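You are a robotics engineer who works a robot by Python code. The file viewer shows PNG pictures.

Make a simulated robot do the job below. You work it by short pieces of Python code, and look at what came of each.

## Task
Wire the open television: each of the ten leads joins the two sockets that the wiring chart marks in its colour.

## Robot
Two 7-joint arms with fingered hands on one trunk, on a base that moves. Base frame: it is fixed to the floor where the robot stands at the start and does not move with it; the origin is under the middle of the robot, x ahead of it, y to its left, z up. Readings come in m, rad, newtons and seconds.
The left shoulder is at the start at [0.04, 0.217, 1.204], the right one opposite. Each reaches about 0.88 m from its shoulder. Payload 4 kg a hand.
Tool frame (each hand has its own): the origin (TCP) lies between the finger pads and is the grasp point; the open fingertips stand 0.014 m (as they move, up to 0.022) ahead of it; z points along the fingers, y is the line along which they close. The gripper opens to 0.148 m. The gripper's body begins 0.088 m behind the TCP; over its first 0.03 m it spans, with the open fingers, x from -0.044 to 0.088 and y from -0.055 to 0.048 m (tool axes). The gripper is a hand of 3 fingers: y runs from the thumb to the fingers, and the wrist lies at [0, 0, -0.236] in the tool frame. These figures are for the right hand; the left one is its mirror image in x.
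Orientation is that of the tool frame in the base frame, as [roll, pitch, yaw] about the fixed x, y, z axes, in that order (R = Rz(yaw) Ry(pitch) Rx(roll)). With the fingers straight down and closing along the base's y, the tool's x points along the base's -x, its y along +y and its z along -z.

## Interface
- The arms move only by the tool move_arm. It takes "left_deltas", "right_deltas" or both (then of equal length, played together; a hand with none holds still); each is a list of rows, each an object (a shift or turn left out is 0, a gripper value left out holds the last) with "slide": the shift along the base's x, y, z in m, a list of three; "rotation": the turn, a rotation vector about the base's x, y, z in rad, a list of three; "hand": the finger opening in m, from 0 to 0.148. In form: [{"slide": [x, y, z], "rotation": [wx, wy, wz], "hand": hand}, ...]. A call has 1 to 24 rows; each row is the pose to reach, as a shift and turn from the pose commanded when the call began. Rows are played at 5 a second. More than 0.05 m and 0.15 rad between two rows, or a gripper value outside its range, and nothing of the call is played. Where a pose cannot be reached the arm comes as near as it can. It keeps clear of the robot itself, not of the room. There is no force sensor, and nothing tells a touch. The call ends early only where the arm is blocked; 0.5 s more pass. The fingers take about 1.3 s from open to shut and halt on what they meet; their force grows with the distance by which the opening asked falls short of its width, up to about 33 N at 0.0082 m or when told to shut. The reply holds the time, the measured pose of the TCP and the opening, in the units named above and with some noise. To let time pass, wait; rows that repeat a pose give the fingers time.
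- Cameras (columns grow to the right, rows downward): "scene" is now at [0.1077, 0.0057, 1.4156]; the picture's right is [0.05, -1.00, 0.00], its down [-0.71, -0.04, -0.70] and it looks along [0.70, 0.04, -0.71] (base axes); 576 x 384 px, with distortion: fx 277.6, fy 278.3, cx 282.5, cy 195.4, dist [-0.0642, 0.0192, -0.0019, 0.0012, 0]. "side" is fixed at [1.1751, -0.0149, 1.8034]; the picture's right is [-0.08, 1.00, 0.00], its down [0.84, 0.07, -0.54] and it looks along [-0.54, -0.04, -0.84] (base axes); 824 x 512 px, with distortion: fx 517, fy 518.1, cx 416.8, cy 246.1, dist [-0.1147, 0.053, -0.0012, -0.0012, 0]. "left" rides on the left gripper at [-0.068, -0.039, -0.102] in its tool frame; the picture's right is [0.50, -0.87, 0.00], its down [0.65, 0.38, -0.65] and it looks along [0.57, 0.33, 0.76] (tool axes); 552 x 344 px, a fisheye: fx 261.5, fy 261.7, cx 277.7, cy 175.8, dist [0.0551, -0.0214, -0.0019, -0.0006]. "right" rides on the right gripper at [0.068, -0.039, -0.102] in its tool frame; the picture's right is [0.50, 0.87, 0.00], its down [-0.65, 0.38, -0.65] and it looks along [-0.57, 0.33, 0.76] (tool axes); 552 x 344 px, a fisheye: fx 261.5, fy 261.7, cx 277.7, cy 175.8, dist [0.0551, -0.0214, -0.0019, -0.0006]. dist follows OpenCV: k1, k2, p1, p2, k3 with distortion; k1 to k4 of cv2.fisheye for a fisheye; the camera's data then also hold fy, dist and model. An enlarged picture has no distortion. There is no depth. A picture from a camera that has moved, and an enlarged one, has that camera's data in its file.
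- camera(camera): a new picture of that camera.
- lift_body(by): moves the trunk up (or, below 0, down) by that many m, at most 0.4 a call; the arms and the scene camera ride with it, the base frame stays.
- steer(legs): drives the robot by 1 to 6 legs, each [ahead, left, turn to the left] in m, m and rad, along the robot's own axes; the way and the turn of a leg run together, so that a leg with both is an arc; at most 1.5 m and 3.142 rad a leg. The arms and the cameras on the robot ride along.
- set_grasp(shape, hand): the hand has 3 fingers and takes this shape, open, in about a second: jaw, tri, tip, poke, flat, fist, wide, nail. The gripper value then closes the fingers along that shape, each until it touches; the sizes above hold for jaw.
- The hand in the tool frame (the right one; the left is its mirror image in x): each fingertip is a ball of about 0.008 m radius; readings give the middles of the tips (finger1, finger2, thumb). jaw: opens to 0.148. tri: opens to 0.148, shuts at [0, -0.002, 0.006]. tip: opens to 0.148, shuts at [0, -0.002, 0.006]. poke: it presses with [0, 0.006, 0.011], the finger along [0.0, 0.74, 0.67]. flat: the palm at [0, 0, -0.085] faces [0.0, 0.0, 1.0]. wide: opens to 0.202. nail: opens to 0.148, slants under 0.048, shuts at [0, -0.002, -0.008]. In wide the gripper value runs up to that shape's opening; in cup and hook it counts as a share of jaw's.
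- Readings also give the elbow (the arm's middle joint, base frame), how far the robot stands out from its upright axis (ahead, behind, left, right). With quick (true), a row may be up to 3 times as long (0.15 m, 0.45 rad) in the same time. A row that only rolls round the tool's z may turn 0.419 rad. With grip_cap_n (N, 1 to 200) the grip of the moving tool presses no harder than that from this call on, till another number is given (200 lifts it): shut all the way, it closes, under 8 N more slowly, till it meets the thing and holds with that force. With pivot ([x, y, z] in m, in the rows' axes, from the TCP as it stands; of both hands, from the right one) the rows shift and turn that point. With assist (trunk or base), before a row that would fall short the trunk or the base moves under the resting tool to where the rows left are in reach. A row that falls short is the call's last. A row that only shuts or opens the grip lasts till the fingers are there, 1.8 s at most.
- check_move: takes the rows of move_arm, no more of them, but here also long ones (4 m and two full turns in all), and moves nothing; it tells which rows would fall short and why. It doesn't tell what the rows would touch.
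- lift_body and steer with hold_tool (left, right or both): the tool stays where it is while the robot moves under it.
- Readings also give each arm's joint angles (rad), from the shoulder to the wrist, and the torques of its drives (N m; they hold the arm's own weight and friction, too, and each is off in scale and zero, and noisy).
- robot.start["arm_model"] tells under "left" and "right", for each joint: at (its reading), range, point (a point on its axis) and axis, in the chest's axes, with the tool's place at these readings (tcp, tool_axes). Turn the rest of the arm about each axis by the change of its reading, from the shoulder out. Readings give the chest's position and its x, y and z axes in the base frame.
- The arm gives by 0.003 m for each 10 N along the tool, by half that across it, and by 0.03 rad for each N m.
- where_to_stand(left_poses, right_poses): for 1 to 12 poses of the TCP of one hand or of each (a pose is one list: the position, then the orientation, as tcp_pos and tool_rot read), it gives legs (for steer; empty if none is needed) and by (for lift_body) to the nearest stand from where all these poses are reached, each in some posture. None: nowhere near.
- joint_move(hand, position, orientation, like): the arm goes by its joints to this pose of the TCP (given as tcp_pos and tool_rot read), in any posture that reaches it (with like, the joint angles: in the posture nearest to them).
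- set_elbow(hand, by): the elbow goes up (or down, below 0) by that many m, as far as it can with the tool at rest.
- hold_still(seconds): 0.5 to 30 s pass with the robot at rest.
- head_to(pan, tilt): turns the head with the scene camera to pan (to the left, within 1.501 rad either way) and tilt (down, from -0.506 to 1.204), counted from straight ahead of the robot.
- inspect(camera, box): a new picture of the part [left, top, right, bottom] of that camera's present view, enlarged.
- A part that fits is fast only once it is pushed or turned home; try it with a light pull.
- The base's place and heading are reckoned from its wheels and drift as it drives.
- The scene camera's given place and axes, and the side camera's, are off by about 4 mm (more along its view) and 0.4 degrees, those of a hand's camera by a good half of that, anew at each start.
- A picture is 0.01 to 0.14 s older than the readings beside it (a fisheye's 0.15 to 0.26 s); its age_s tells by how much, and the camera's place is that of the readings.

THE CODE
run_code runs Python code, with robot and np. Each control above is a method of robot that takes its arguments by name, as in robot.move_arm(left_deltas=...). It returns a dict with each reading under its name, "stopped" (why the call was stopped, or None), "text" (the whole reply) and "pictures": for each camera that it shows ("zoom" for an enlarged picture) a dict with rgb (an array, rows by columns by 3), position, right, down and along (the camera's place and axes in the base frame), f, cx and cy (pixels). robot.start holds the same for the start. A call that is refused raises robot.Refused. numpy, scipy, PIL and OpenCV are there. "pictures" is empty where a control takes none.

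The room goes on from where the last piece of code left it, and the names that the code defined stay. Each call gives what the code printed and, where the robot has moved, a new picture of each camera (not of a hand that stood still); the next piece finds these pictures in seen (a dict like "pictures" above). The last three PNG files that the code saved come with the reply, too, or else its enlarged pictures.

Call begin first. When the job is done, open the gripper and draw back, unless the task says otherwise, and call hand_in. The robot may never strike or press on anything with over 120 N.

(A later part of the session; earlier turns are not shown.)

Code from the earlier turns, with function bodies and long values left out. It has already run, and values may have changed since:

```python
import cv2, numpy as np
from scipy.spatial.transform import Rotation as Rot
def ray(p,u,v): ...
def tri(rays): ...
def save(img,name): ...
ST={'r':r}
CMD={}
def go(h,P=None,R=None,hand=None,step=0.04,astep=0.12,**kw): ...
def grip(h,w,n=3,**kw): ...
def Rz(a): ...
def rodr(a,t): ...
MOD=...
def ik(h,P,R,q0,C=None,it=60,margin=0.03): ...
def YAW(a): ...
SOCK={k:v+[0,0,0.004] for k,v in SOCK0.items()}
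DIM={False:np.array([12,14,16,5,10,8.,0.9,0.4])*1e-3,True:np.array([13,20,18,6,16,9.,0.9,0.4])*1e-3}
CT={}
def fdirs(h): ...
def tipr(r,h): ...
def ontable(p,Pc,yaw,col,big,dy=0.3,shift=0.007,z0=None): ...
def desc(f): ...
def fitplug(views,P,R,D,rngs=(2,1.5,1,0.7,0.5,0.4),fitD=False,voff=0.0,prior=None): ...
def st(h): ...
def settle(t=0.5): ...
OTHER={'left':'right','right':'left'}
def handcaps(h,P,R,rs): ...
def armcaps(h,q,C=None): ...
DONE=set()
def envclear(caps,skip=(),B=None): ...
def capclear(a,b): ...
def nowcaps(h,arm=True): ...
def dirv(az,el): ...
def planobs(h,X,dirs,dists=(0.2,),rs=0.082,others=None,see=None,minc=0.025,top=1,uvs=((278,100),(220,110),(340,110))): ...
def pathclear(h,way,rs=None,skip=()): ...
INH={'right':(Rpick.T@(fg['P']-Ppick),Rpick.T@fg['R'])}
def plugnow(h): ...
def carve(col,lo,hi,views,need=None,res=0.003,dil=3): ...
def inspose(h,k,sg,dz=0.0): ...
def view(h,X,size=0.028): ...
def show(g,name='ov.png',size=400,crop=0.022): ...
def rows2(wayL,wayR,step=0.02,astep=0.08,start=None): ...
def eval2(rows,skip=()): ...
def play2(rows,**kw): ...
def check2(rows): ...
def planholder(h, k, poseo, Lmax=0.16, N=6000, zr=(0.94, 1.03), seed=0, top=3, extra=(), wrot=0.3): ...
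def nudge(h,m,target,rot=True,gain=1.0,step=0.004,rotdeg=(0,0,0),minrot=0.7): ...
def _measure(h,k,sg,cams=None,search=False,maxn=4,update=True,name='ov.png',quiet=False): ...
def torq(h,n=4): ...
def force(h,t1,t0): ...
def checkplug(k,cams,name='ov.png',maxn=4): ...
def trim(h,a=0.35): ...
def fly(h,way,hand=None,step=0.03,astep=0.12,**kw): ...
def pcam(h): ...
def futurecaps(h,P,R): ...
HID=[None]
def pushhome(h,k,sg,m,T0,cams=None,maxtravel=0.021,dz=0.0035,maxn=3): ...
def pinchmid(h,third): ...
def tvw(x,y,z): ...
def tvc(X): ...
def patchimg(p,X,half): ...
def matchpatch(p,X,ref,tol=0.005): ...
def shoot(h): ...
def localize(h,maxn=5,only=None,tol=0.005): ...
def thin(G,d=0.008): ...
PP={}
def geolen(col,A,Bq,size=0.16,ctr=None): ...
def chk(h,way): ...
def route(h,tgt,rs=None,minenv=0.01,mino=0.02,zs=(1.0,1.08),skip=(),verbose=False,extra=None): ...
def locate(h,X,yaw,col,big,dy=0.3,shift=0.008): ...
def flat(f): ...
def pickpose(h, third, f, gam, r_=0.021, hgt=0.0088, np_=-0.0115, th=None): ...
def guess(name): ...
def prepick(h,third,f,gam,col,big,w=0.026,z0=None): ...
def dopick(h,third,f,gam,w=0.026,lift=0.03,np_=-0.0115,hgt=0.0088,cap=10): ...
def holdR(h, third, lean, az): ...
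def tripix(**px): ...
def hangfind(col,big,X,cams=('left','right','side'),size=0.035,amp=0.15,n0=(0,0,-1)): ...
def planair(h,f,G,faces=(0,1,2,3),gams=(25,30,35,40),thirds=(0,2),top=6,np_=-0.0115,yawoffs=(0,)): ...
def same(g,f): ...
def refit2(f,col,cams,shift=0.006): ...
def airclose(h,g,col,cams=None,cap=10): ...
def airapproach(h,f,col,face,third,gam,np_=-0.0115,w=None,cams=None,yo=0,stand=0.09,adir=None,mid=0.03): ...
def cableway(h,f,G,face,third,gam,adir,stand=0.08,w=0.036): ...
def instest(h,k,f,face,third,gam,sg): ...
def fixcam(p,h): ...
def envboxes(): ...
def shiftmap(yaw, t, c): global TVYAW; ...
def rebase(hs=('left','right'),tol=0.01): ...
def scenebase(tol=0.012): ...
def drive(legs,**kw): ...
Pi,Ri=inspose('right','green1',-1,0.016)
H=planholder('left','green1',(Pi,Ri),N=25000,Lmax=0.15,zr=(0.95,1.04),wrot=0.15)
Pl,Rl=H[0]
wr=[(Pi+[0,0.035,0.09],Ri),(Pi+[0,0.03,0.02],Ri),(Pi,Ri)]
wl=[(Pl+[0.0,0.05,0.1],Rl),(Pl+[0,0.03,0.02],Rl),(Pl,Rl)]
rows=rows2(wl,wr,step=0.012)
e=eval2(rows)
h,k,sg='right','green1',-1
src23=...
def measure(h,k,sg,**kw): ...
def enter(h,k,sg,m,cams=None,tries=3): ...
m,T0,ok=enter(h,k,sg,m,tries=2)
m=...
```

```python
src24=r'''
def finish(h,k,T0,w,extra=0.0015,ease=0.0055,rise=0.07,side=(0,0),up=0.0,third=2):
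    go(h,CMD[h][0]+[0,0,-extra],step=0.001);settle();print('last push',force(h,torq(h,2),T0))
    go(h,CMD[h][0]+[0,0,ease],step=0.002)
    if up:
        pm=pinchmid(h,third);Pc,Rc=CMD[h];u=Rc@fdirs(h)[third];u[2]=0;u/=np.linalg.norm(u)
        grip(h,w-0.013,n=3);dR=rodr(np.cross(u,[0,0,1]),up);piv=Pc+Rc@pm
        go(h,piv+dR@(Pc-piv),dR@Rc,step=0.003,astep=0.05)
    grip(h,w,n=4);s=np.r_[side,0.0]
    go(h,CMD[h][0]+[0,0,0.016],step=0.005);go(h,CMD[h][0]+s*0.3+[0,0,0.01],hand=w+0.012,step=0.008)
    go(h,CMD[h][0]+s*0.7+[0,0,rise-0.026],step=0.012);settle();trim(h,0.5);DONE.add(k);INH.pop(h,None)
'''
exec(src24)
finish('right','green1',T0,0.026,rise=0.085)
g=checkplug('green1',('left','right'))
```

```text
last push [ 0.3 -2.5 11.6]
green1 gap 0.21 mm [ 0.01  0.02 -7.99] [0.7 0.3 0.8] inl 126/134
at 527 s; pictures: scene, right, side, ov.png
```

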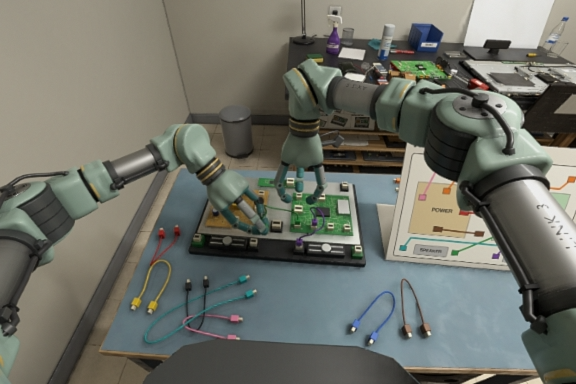

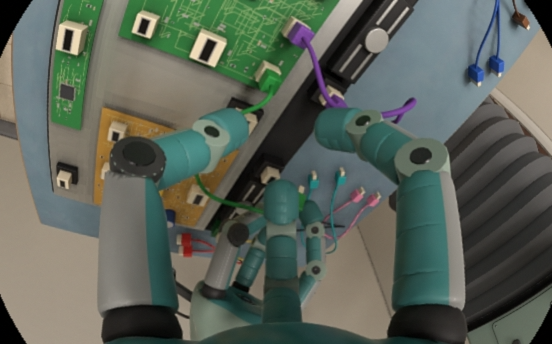

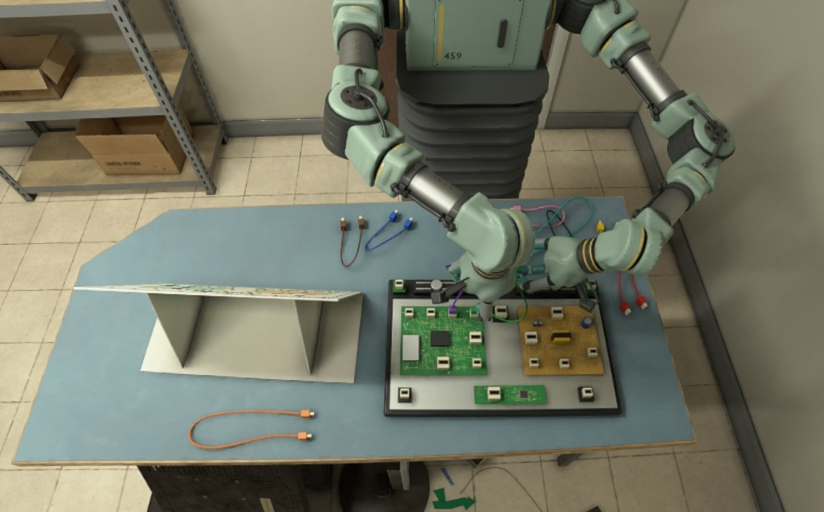

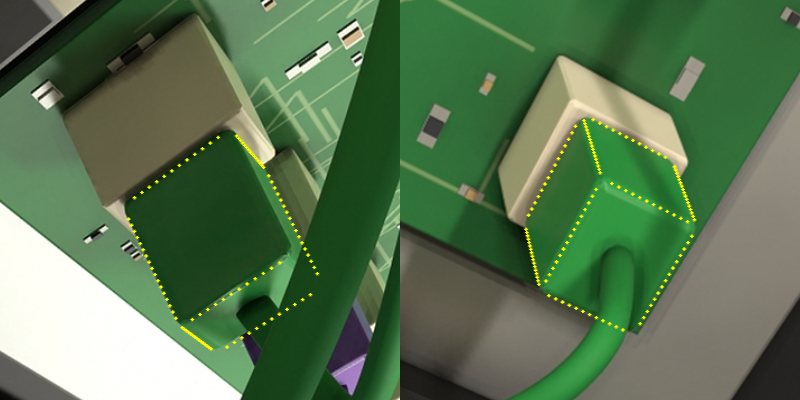

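```python
src25=r'''
def observe(h,k,pose,azs,els=(22,30),dists=(0.2,0.23),w=0.1,minc=0.02,rise=0.03,extra=()):
    o=planobs(h,SOCK[k]+[0,0,0.004],[dirv(np.radians(a),np.radians(e)) for a in azs for e in els],dists=dists,rs=w/2+0.008,others=futurecaps(OTHER[h],*pose)+list(extra),minc=minc,top=6)
    for P,R in o:
        way=route(h,(P,R),rs=w/2+0.008,zs=(1.04,),minenv=0.015)
        if way:
            print('observer',P,'cam',np.round(tvc(P+R@CT[h][0])));return way
    print('no observer')
'''
exec(src25)
h,k,sg='left','green2',1
Pi,Ri=inspose(h,k,sg,0.016);print(envclear(handcaps(h,*inspose(h,k,sg),tipr(ST['r'],h)),skip=(k,)))
fly('right',[(CMD['right'][0]+[-0.02,-0.04,0.05],CMD['right'][1])])
way=observe('right',k,(Pi,Ri),(40,55,70),extra=[(tvw(20,-90,920),tvw(20,-90,970),0.03)])
grip('right',0.1,n=2);fly('right',way)
wl=[(tvw(-30,45,975),Rz(-0.2)@Ri),(tvw(-72,48,965),Rz(-0.5)@Ri),(tvw(-45,75,950),Rz(-0.7)@Ri),(Pi+[-0.01,0,0.012],Rz(-0.4)@Ri),(Pi,Ri)]
print(pathclear('left',wl),chk('left',wl))
ims=[]
for w_ in wl[:2]:
    fly('left',[w_],step=0.01,astep=0.08);ims.append(cv2.resize(view('side',tvw(10,0,930),0.1)['rgb'],(550,341)))
save(np.hstack(ims),'ov.png')
```

```text
(0.0065, 'spkL')
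route 1 {'ik': True, 'env': (0.0478, 'plug_purple2'), 'other': 0.0222, 'arm': (0.1579, 'chartbk'), 'q': array([ 1.55,  0.4 , -1.91,  2.31, -2.83,  1.37,  1.95])}
observer [0.5936 0.0801 0.9495] cam [ -82. -126. 1015.]
{'ik': True, 'env': (0.0133, 'green2'), 'other': -0.0056, 'arm': (0.1893, 'cap'), 'q': array([ 1.33,  0.65, -1.49,  1.72, -1.96,  1.45,  0.08])} every row is in reach
at 536 s; pictures: scene, right, left, side, ov.png
```

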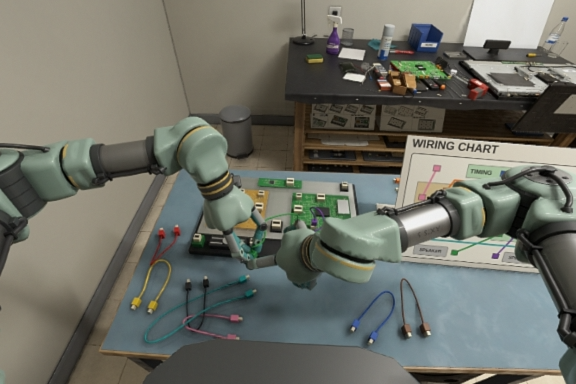

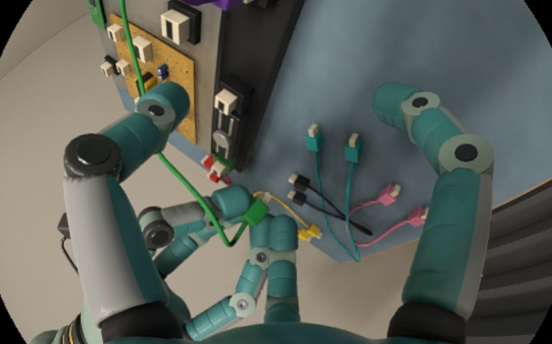

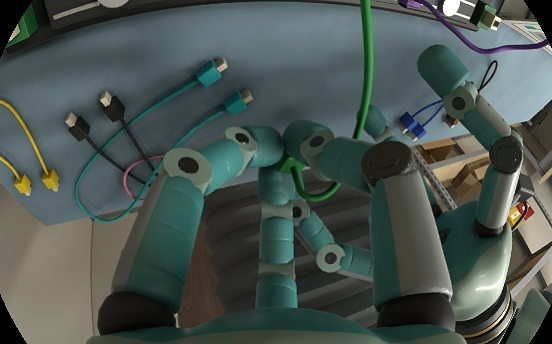

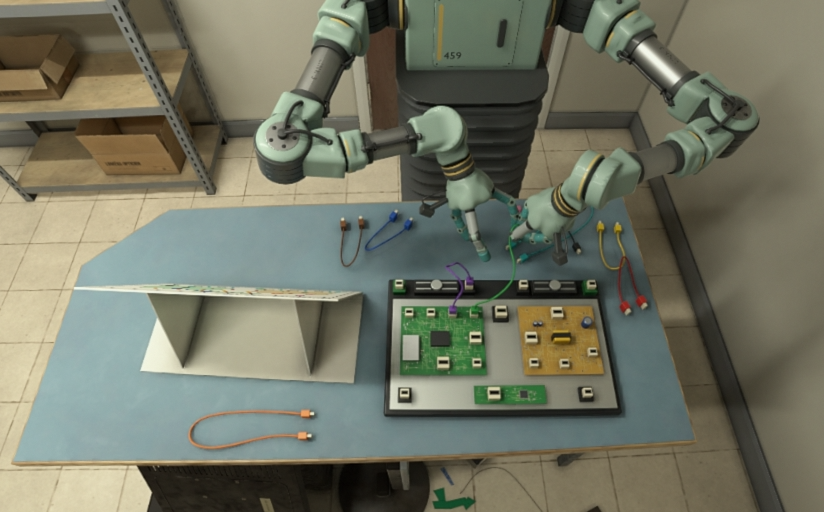

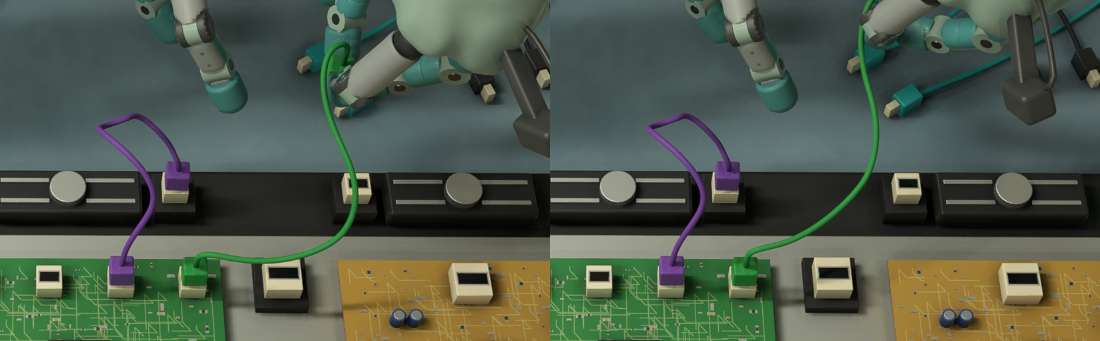

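```python
print('hands now',capclear(nowcaps('left',False),nowcaps('right',False)),tipr(ST['r'],'left'),tipr(ST['r'],'right'))
OBS=CMD['right']
fly('right',[(OBS[0]+[0.0,-0.06,0.01],OBS[1])],step=0.015)
def sfly(h,way,mino=0.008,minenv=0.003,skip=(),rs=None,**kw):
    c=pathclear(h,way,rs,skip);e0=envclear(nowcaps(h,False),skip)[0];o0=capclear(nowcaps(h,False),nowcaps(OTHER[h]))
    if not c['ik'] or c['other']<min(mino,o0-0.001) or c['env'][0]<min(minenv,e0-0.001) or c['arm'][0]<0: print('NOT PLAYED',c);return False
    return fly(h,way,**kw)
wl=[(tvw(-90,38,965),Rz(-0.3)@Ri),(tvw(-55,70,955),Rz(-0.8)@Ri),(Pi+[-0.012,0,0.014],Rz(-0.6)@Ri),(Pi,Ri)]
ims=[]
for w_ in wl:
    if not sfly('left',[w_],step=0.01,astep=0.08):break
    ims.append(cv2.resize(view('side',tvw(10,0,930),0.1)['rgb'],(412,256)))
save(np.hstack(ims),'ov.png')
```

```text
hands now -0.004859103946825722 [0.0043 0.0131 0.0119] [0.0574 0.0581 0.0585]
at 546 s; pictures: scene, right, left, side, ov.png
```

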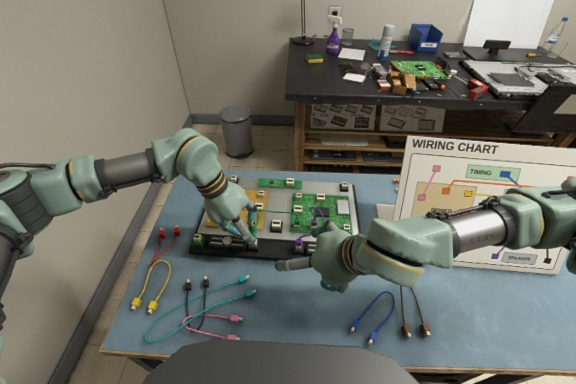

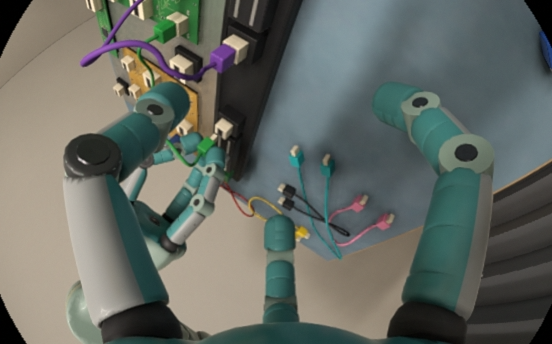

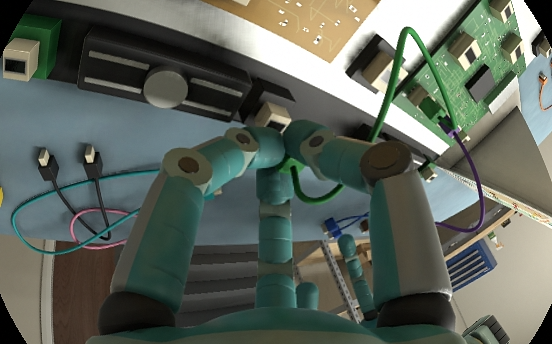

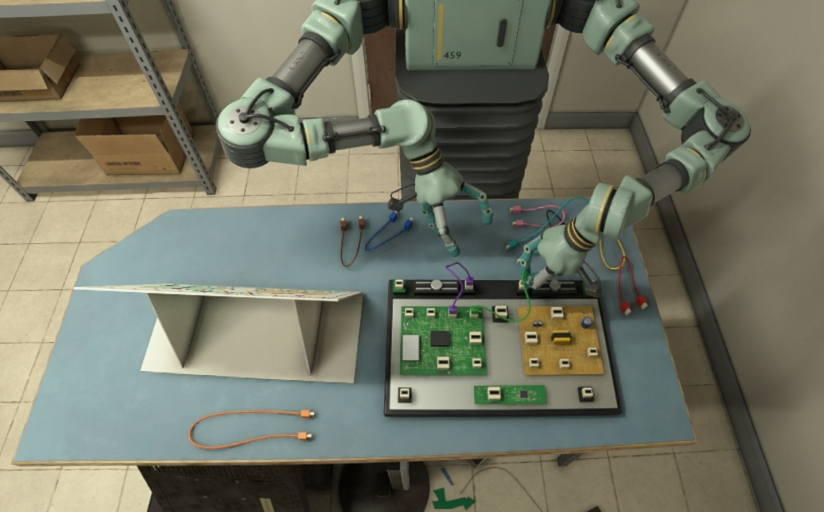

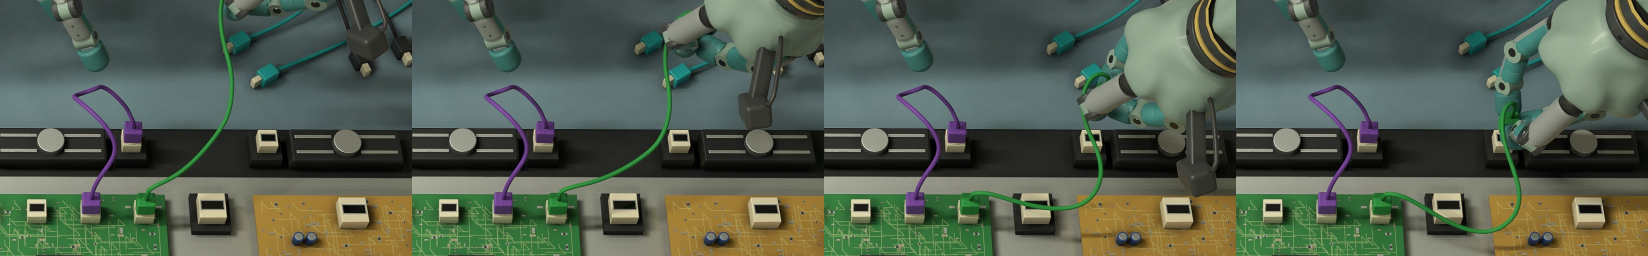

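```python
sfly('right',[(OBS[0]+[0,-0.012,0],OBS[1])],step=0.015);settle()
m=measure(h,k,sg,search=True)
m,T0,ok=enter(h,k,sg,m,tries=2)
if ok: m,F=pushhome(h,k,sg,m,T0)
```

```text
NOT PLAYED {'ik': False, 'env': (0.0491, 'plug_purple2'), 'other': 0.0607, 'arm': (0.1746, 'chartbk'), 'q': array([ 1.54,  0.51, -1.9 ,  2.38, -2.83,  1.36,  1.89])}
P [0.6616 0.1562 0.9111] n [ 0.0029 -0.0406 -0.9992] w [-0.0885  0.9953 -0.0407] inl 109/120 rms 0.042 [ 0.0474 -0.0076 -0.0342 -0.0448  0.0045  0.0338]
tip [-0.38 -0.93  7.3 ] rot [-2.3  0.   0.7] inl 109/120 offs 0.05 in hand [ 0.93 -1.66 -0.14] [-2.4  0.1  0.6] creep 1.4 [3, 3]
tip [0.32 0.43 3.89] rot [ 0.4 -0.4  0.1] inl 118/134 offs 0.11 in hand [0.62 0.45 0.29] [ 0.3 -0.2  0.3] creep 0.8 [3, 1]
tip [ 0.22 -0.21 -1.61] rot [-1.1 -0.6 -0.3] inl 96/112 offs 0.06 in hand [-0.43 -0.37  0.27] [-1.4 -0.2 -0.4] creep 0.6 [2, 2]
  F [-0.2  1.   4.1]
entered
tip [ 0.2  -0.02 -2.15] rot [-2.5 -0.6 -0.1] inl 95/116 offs 0.02 in hand [-0.35 -0.65  0.86] [-2.6 -0.1 -0.2] creep 1.0 [2, 2]
  travel 3.5 F [0.1 2.  7.4]
tip [ 0.21  0.08 -4.16] rot [-2.4 -0.3  0.1] inl 102/112 offs 0.01 in hand [-0.08 -0.04  0.32] [0.1 0.4 0.2] creep 1.7 [2, 2]
  travel 7.0 F [-0.8  3.2 10.6]
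tip [ 0.39 -0.15 -8.1 ] rot [-1.4 -0.6  0.2] inl 89/97 offs 0.06 in hand [0.09 0.2  0.2 ] [ 1.  -0.4  0.1] creep 1.5 [2, 2]
  travel 10.5 F [-0.9  2.6  9.4]
at 561 s; pictures: scene, left, side, ov.png
```

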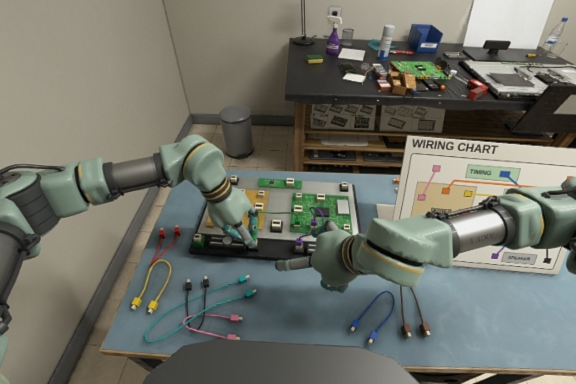

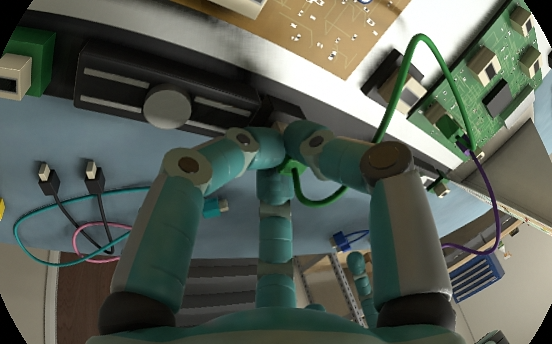

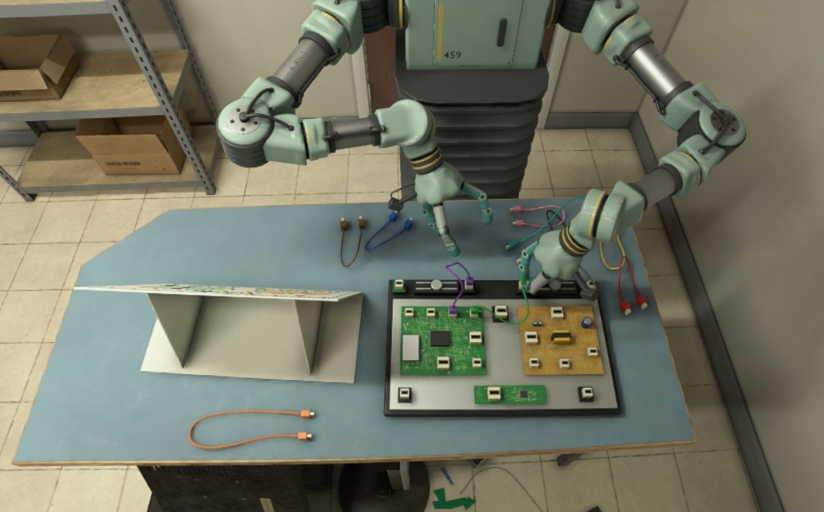

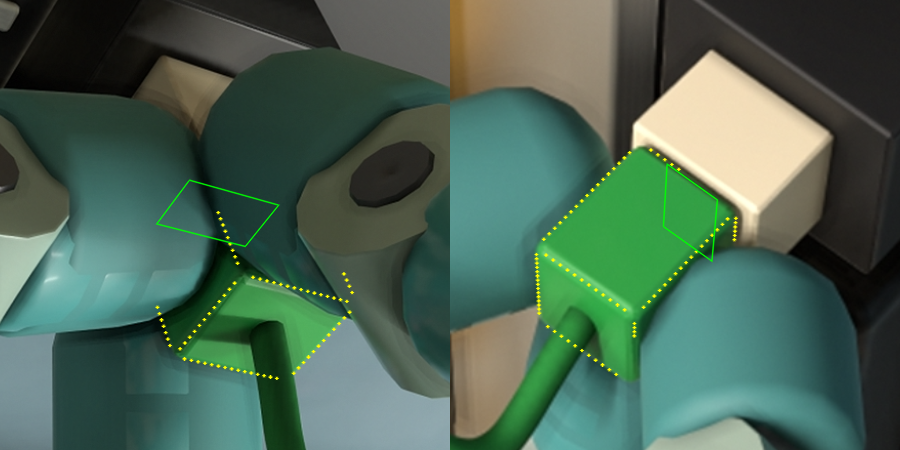

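```python
finish('left','green2',T0,0.025,extra=0.002,ease=0.0065,side=(0,0.04),up=0.18,third=0,rise=0.08)
g=checkplug('green2',('right','side'))
C=tvw(50,10,930)
def trace(col,C,cams,ext=0.09,need=None,zlo=0.9,zhi=1.01,dil=5):
    vs=[view(c,C,ext) for c in cams]
    G=carve(col,np.r_[C[:2]-ext,zlo],np.r_[C[:2]+ext,zhi],vs,need=need,dil=dil,res=0.0015);return thin(G,0.01),vs
vs=[view(c,C,0.085) for c in('left','side','scene')]
save(np.hstack([cv2.resize(v['rgb'],(int(v['rgb'].shape[1]*400/v['rgb'].shape[0]),400)) for v in vs]),'ov2.png')
```

```text
last push [-1.8  3.3 13.4]
green2 gap -0.21 mm [-0.12  0.04 -8.41] [0.9 0.6 0. ] inl 124/146
at 573 s; pictures: scene, left, side, ov.png, ov2.png
```

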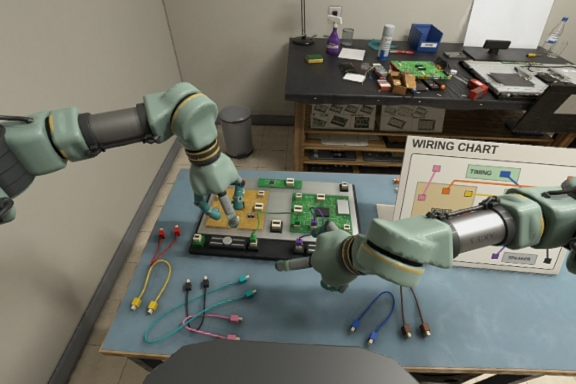

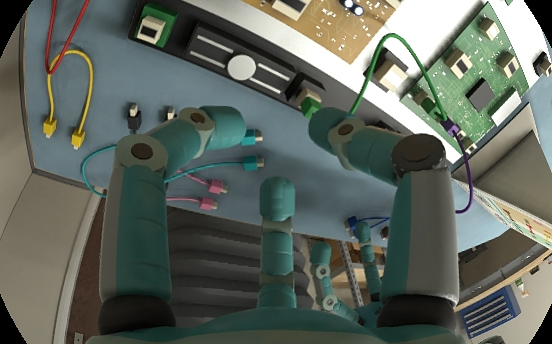

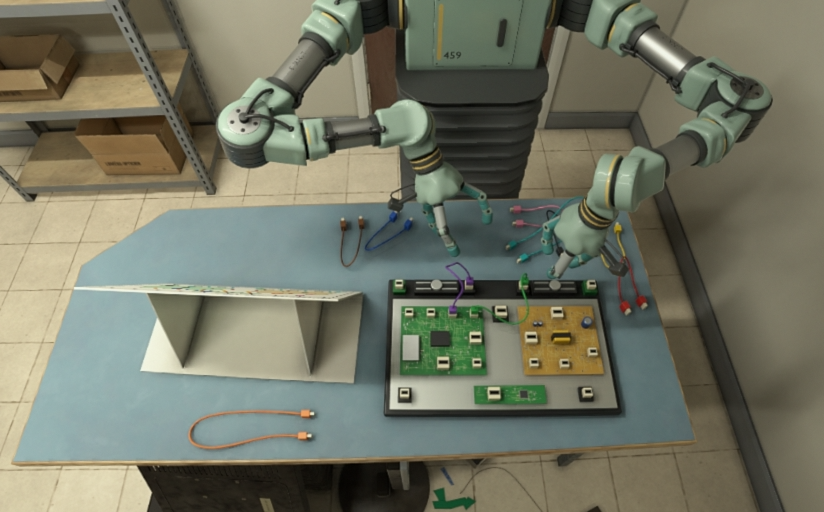

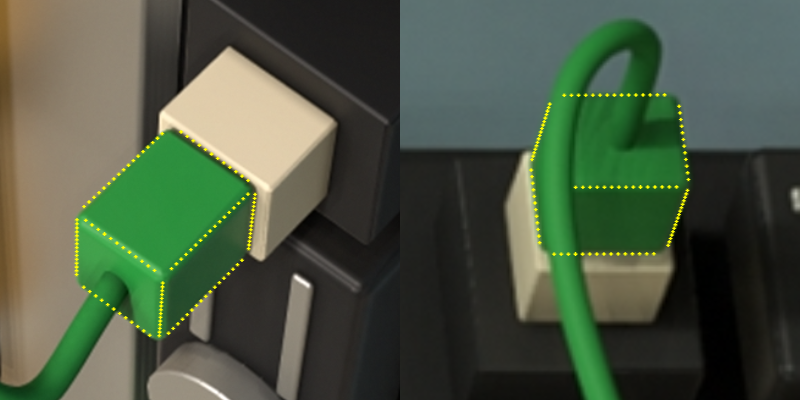

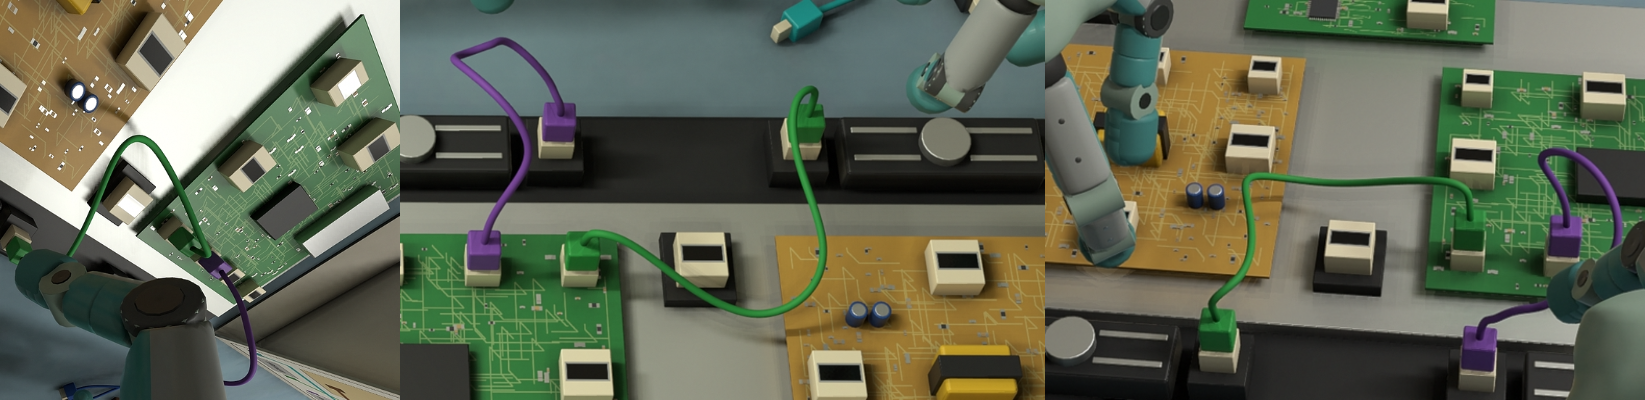

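```python
def dens(pts,n=12):
    pts=np.array(pts,float);return np.vstack([a+(b-a)*t for a,b in zip(pts,pts[1:]) for t in np.linspace(0,1,n,endpoint=False)]+[pts[-1]])
def tricurve(vA,pA,vB,pB,zr=(0.86,1.0)):
    rb=[ray(vB,*p) for p in dens(pB)];out=[]
    for p in pA:
        ra=ray(vA,*p);c=[tri([ra,r_]) for r_ in rb];c=[(e[0],X) for X,e in c if zr[0]<X[2]<zr[1]]
        if c: e,X=min(c,key=lambda a:a[0]);out.append(X);print(p,np.round(tvc(X)),round(e*1000,2))
    return np.array(out)
sA=511/400;sB=552/400
pA=[((u-400)*sA,v*sA) for u,v in[(610,236),(660,268),(710,300),(760,314),(800,302),(822,265),(818,215),(803,165)]]
pB=[(u*sB,v*sB) for u,v in[(210,258),(195,215),(175,175),(155,148),(137,138),(120,145),(105,175),(92,210),(78,250)]]
Cg=tricurve(vs[1],pA,vs[0],pB,zr=(0.89,0.96))
```

```text
(268.27500000000003, 301.49) [ 69. -39. 929.] 0.15
(332.15000000000003, 342.37) [ 79. -18. 919.] 0.16
(396.02500000000003, 383.25) [ 87.   4. 906.] 0.16
(459.90000000000003, 401.13500000000005) [ 90.  27. 897.] 0.05
(511.00000000000006, 385.805) [ 88.  42. 906.] 0.41
(539.105, 338.5375) [ 86.  46. 938.] 0.04
(533.995, 274.6625) [ 57.  50. 925.] 0.29
(514.8325, 210.78750000000002) [ 37.  45. 932.] 0.32
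at 573 s; pictures: none, as the robot has not moved
```

```python
sfly('right',[(CMD['right'][0]+[0,-0.08,0.06],CMD['right'][1])]) or go('right',CMD['right'][0]+[0,-0.08,0.06])
R=YAW(0.77);P=tvw(88,37,903.5)
print(pathclear('left',[(P+[0,0,0.07],R),(P,R)],rs=0.018))
grip('left',0.02,n=2)
sfly('left',[(P+[0,0,0.075],R)],step=0.02);sfly('left',[(P,R)],step=0.008,minenv=0.001);settle()
v0=view('left',P,0.04)
print(grip('left',0.002,n=4,grip_cap_n=4))
go('left',CMD['left'][0]+[-0.005,0,0.025],step=0.006);settle();v1=view('left',CMD['left'][0],0.04)
save(np.hstack([v0['rgb'],v1['rgb']]),'ov.png')
```

```text
NOT PLAYED {'ik': False, 'env': (0.0781, 'table'), 'other': 0.1261, 'arm': (0.1833, 'chartbk'), 'q': array([ 1.5 ,  0.76, -1.72,  2.48, -2.69,  1.39,  1.66])}
!! right None ['right hand out of reach, approached as far as the arm can: row 3 (row 3: joint 4 at its end (1 is at the shoulder); short by 0.034 m and 0.0 rad)']
{'ik': True, 'env': (0.0024, 'red1'), 'other': 0.1482, 'arm': (0.1843, 'plug_green1'), 'q': array([ 1.51,  0.25, -1.76,  1.2 , -2.04,  1.63, -0.43])}
(0.0, array([[-0.0056,  0.0031,  0.0078],
       [ 0.0091,  0.0039,  0.008 ],
       [ 0.0005, -0.0071,  0.0071]]))
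at 586 s; pictures: scene, right, left, side, ov.png
```

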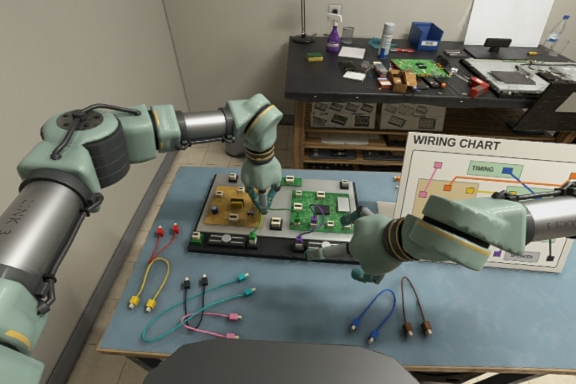

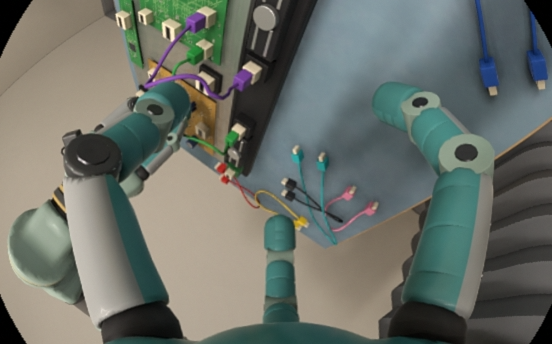

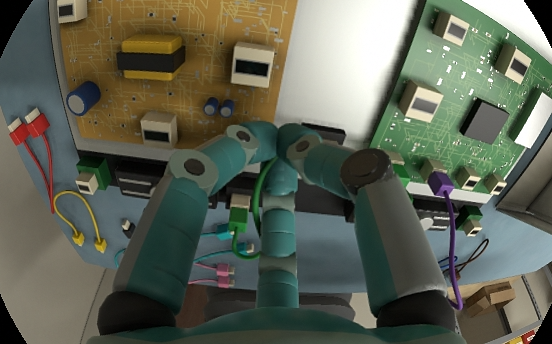

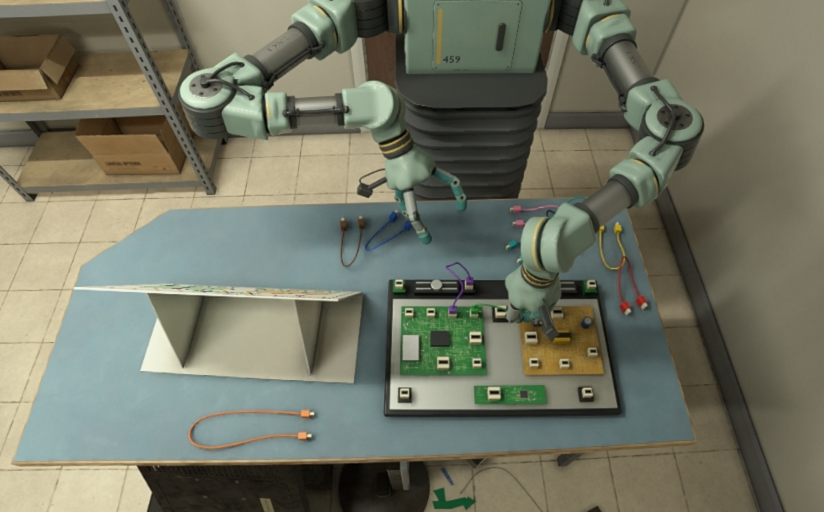

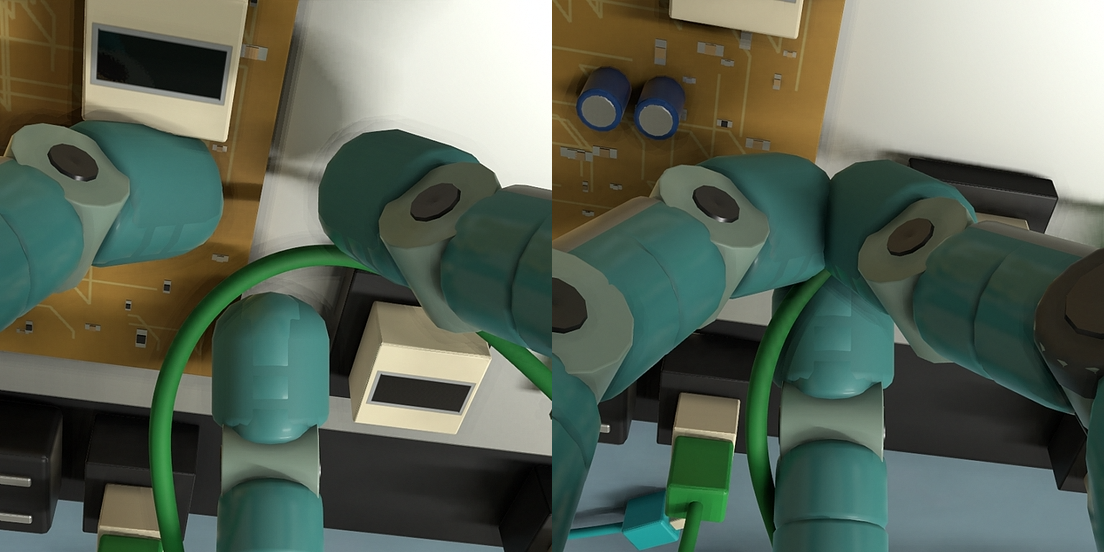

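```python
w=route('right',(np.array([0.56,-0.22,1.06]),YAW(1.0)),zs=(1.05,));fly('right',w)
R=CMD['left'][1]
way=[(tvw(62,25,968),R),(tvw(22,10,985),R),(tvw(-22,-2,960),R),(tvw(-36,-6,932),R)]
ims=[]
for w_ in way:
    if not sfly('left',[w_],step=0.008):break
    ims.append(cv2.resize(view('scene',tvw(10,0,930),0.09)['rgb'],(384,256)))
grip('left',0.05,n=5,grip_cap_n=10);go('left',CMD['left'][0]+[0,0,0.07],step=0.012);settle(1.0)
save(np.hstack(ims),'ov.png');save(view('side',tvw(10,0,930),0.1)['rgb'],'ov2.png')
```

```text
no route
Traceback (most recent call last):
  File "code103", line 2, in <module>
    w=route('right',(np.array([0.56,-0.22,1.06]),YAW(1.0)),zs=(1.05,));fly('right',w)
                                                                       ~~~^^^^^^^^^^^
TypeError: 'NoneType' object is not iterable
at 586 s; pictures: none, as the robot has not moved
```

```python
st('right');Pc,Rc=CMD['right']
Rv=Rot.align_vectors([[0,0,-1]],[Rc[:,2]])[0].as_matrix()@Rc
w=[(Pc+[0.0,-0.03,0.03],Rv),(np.array([0.57,-0.22,1.06]),Rv)];c=pathclear('right',w);print(c,chk('right',w))
if c['env'][0]>0.02 and c['other']>0.03 and fly('right',w):
    R=CMD['left'][1]
    way=[(tvw(62,25,968),R),(tvw(22,10,985),R),(tvw(-22,-2,960),R),(tvw(-36,-6,932),R)]
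    ims=[]
    for w_ in way:
        if not sfly('left',[w_],step=0.008):break
        ims.append(cv2.resize(view('scene',tvw(10,0,930),0.09)['rgb'],(384,256)))
    grip('left',0.05,n=5,grip_cap_n=10);go('left',CMD['left'][0]+[0,0,0.07],step=0.012);settle(1.0)
    save(np.hstack(ims),'ov.png');save(view('side',tvw(10,0,930),0.1)['rgb'],'ov2.png')
```

```text
right tcp [0.5943, -0.0353, 0.9985] q [1.571, 0.819, -1.714, 2.529, -2.625, 1.377, 1.646] elbow [0.5391, -0.4124, 1.2191] w 0.0999 tips r [0.0574 0.059  0.0585]
{'ik': True, 'env': (0.1137, 'table'), 'other': 0.1499, 'arm': (0.2257, 'chartbk'), 'q': array([ 2.05,  1.05, -1.9 ,  2.28, -1.9 ,  1.8 ,  0.81])} every row is in reach
at 603 s; pictures: scene, right, left, side, ov.png, ov2.png
```

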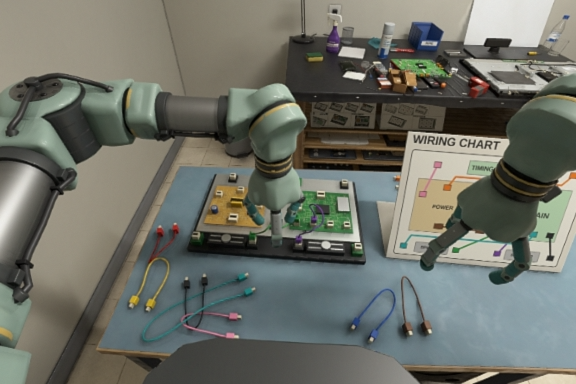

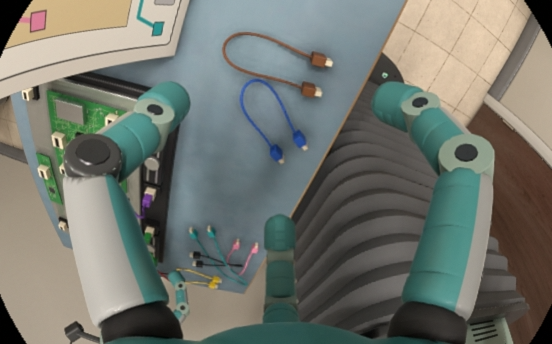

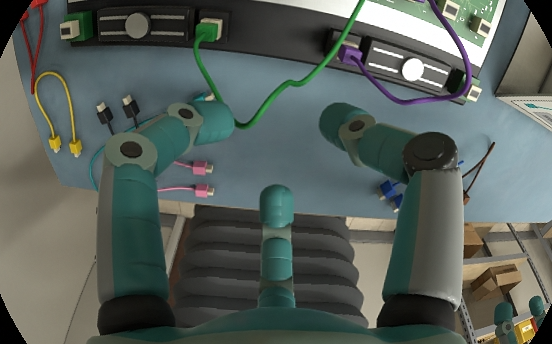

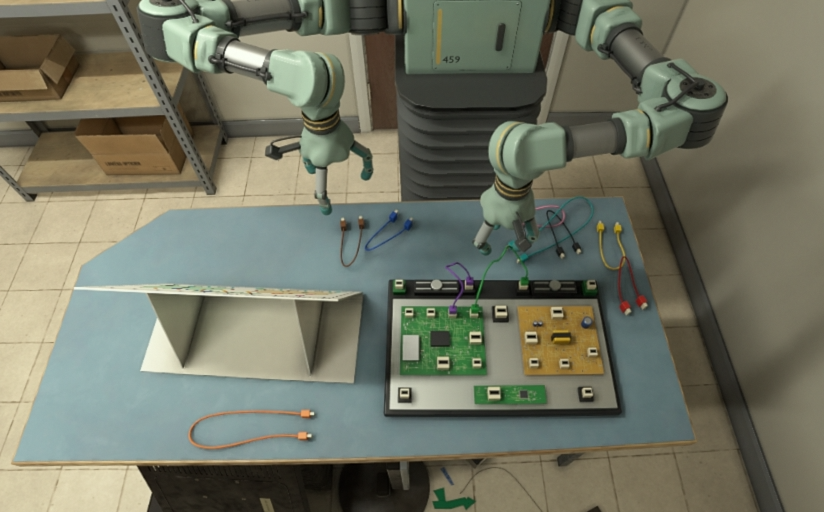

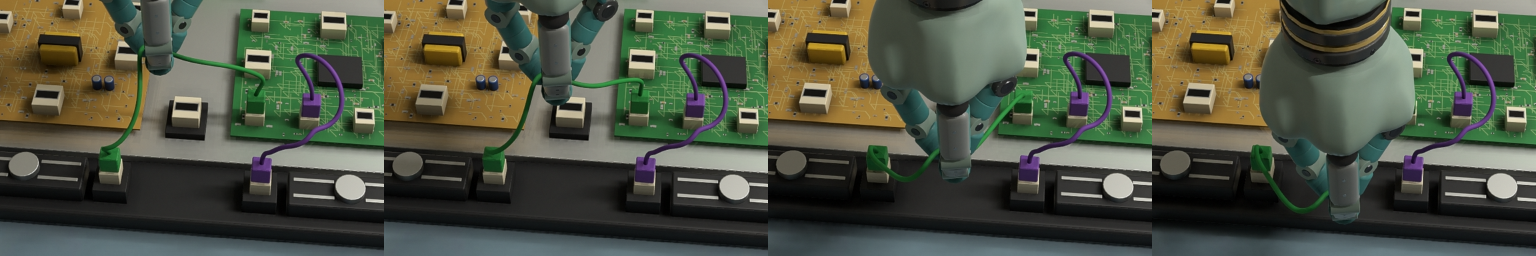

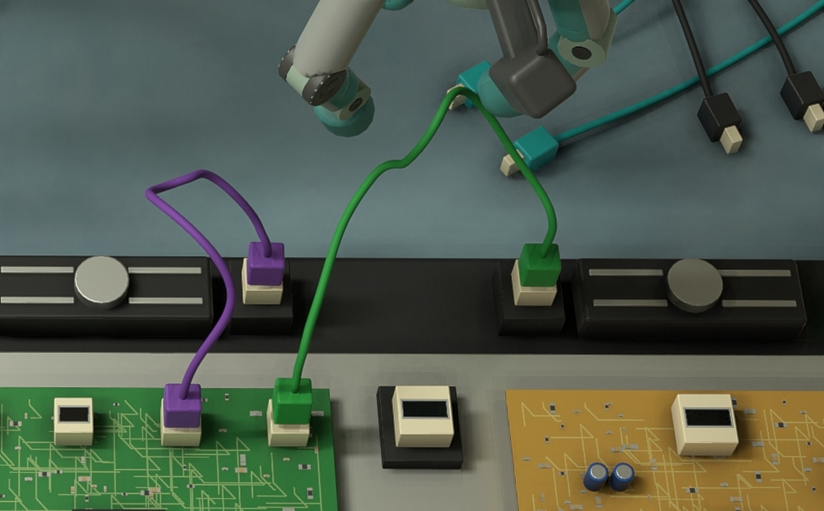

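```python
go('left',CMD['left'][0]+[0,0,0.04],step=0.012);sfly('left',[(np.array([0.58,0.25,1.08]),YAW(1.2))])
sfly('right',[(np.array([0.56,-0.21,0.96]),CMD['right'][1])]);settle()
X=PP['brownB'][0];v1=view('right',X,0.028);v2=view('side',X,0.028)
sfly('right',[(np.array([0.55,-0.2,0.96]),Rz(1.5)@CMD['right'][1])]);settle();v3=view('right',X,0.028)
f=ontable(v1,X,PP['brownB'][1],'brown',True);print(desc(f))
f=fitplug([v1,v3,v2],f['P'],f['R'],DIM[True],rngs=(3,3,2.5,2,1.5,1,.7,.5,.4),fitD=True,voff=0.0007);f['views']=[v1,v3,v2];print(desc(f),f['D']*1000,f['offs']*1000);show(f)
```

```text
P [ 0.5115 -0.1966  0.8591] n [-0.9818 -0.1888  0.0221] w [ 0.0339 -0.0597  0.9976] inl 47/77 rms 0.061
P [ 0.5121 -0.1976  0.8611] n [-0.9743 -0.2246  0.0184] w [0.018  0.004  0.9998] inl 227/288 rms 0.058 [11.7122 19.7723 16.0615  5.6915 16.1304  7.8804  0.9     0.4   ] [[-0.305  -0.2597  0.0498]
 [ 0.2011  0.2573  0.0663]
 [ 0.0991  0.0014 -0.1214]]
at 612 s; pictures: scene, right, left, side, ov.png
```

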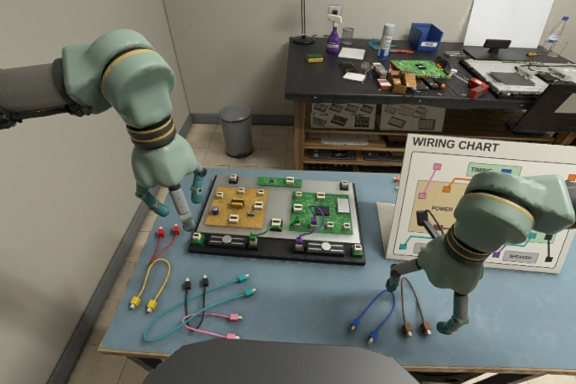

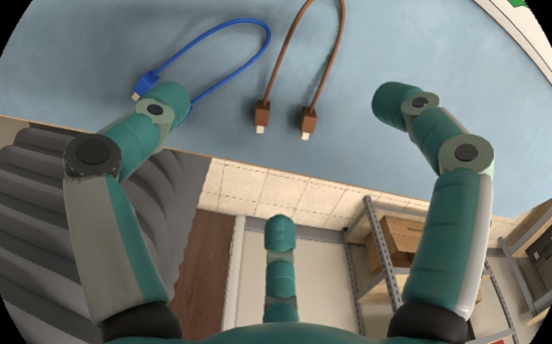

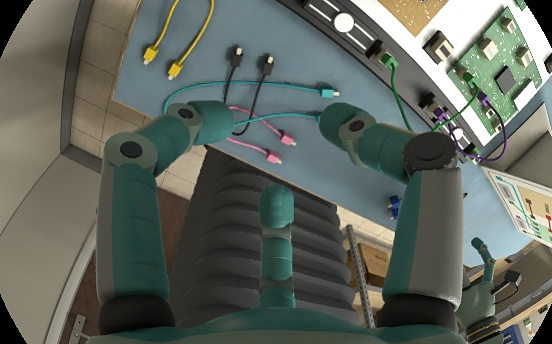

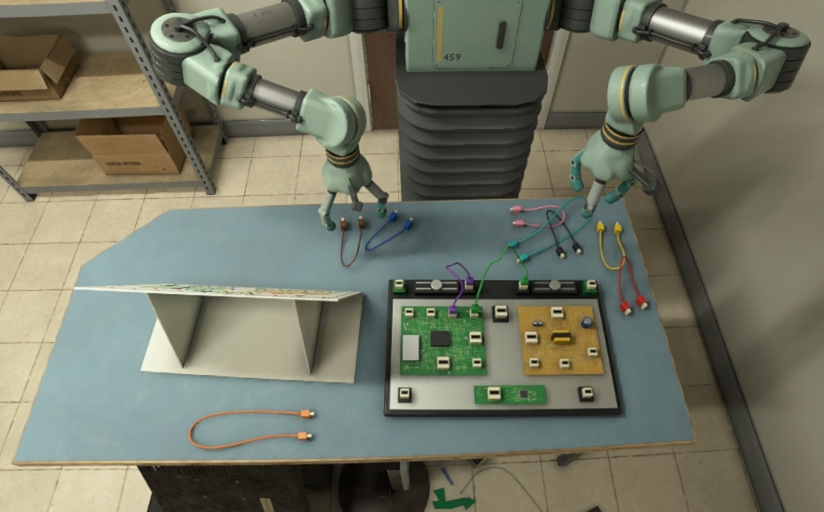

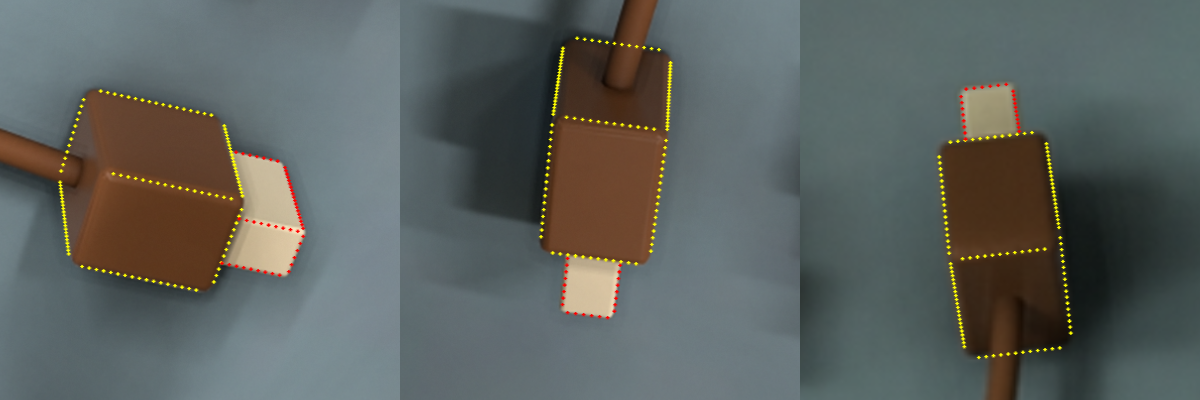

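```python
DIM[True]=np.array([11.85,19.9,15.85,5.9,15.93,8.,0.9,0.4])*1e-3
fB=flat(f);fB['D']=DIM[True];fB['P'][2]=0.8603
def pickopts(h,f,gams=(40,50),hgt=0.012):
    q0=np.array(ST['r'][h+'_joint angles'])
    for third in(0,2):
        for gm in gams:
            P,R=pickpose(h,third,f,np.radians(gm),hgt=hgt);res=[]
            for dq in(0,2.1,-2.1,4.2,-4.2):
                qq=q0.copy();qq[6]+=dq
                if abs(qq[6])<3:
                    q,ok=ik(h,P,R,qq)
                    if ok:res.append((np.min(np.abs(MOD[h]['rng']-q[:,None])),q))
            q=max(res,key=lambda a:a[0])[1] if res else None
            print(h,third,gm,envclear(handcaps(h,P,R,0.021),skip=('table',)),None if q is None else (np.round(q,2),envclear(armcaps(h,q))))
pickopts('right',fB,(40,48,55))
```

```text
right 0 40 (0.0087, 'chart') (array([ 1.43,  0.62, -2.03,  1.58, -1.74,  2.03,  1.11]), (0.0138, 'chart'))
right 0 48 (0.041, 'chart') (array([ 1.43,  0.7 , -1.96,  1.73, -1.81,  1.93,  1.26]), (0.046, 'chart'))
right 0 55 (0.0699, 'chart') (array([ 1.43,  0.76, -1.92,  1.85, -1.88,  1.86,  1.38]), (0.0748, 'chart'))
right 2 40 (0.0087, 'chart') (array([ 1.11,  0.68, -1.49,  1.58, -2.34,  2.58,  2.97]), (0.0136, 'chart'))
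right 2 48 (0.041, 'chart') (array([ 1.62,  0.62, -2.26,  1.73, -1.54,  1.67, -2.9 ]), (0.0463, 'chart'))
right 2 55 (0.0699, 'chart') (array([ 1.64,  0.68, -2.23,  1.85, -1.62,  1.57, -2.76]), (0.0749, 'chart'))
at 612 s; pictures: none, as the robot has not moved
```

```python
GAM=np.radians(48)
f=prepick('right',0,fB,GAM,'brown',True)
if f and f['inl']>0.75*f['n'] and np.linalg.norm(f['P']-fB['P'])<0.004:
    dopick('right',0,f,GAM,hgt=0.0125,np_=-0.012)
    X,Rp=plugnow('right');save(view('right',X-Rp[:,2]*0.008,0.03)['rgb'],'ov2.png')
```

```text
route 1 {'ik': True, 'env': (0.0582, 'chart'), 'other': 0.2697, 'arm': (0.0633, 'chart'), 'q': array([ 1.61,  0.69, -2.01,  1.74, -1.71,  2.01,  1.21])}
right tcp [0.5397, -0.192, 0.8992] q [1.508, 0.681, -2.0, 1.703, -1.754, 1.943, 1.223] elbow [0.5636, -0.3719, 1.2034] w 0.0267 tips r [0.0204 0.0204 0.0209]
P [ 0.5127 -0.1961  0.8599] n [-0.9755 -0.2201 -0.0002] w [ 0.0007 -0.0042  1.    ] inl 96/97 rms 0.052
vs first fix [ 0.5811  1.4424 -0.3886]
at grasp [0.3429 1.5248 1.154 ]
tips in plug [[-2.4, 16.7, -3.5], [-14.1, 6.6, -13.3], [9.6, 5.1, -14.1]]
right tcp [0.524, -0.1935, 0.9021] q [1.501, 0.707, -1.988, 1.773, -1.761, 1.929, 1.288] elbow [0.5583, -0.382, 1.2038] w 0.0156 tips r [0.0077 0.0125 0.0144]
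at 629 s; pictures: scene, right, side, ov.png, ov2.png
```

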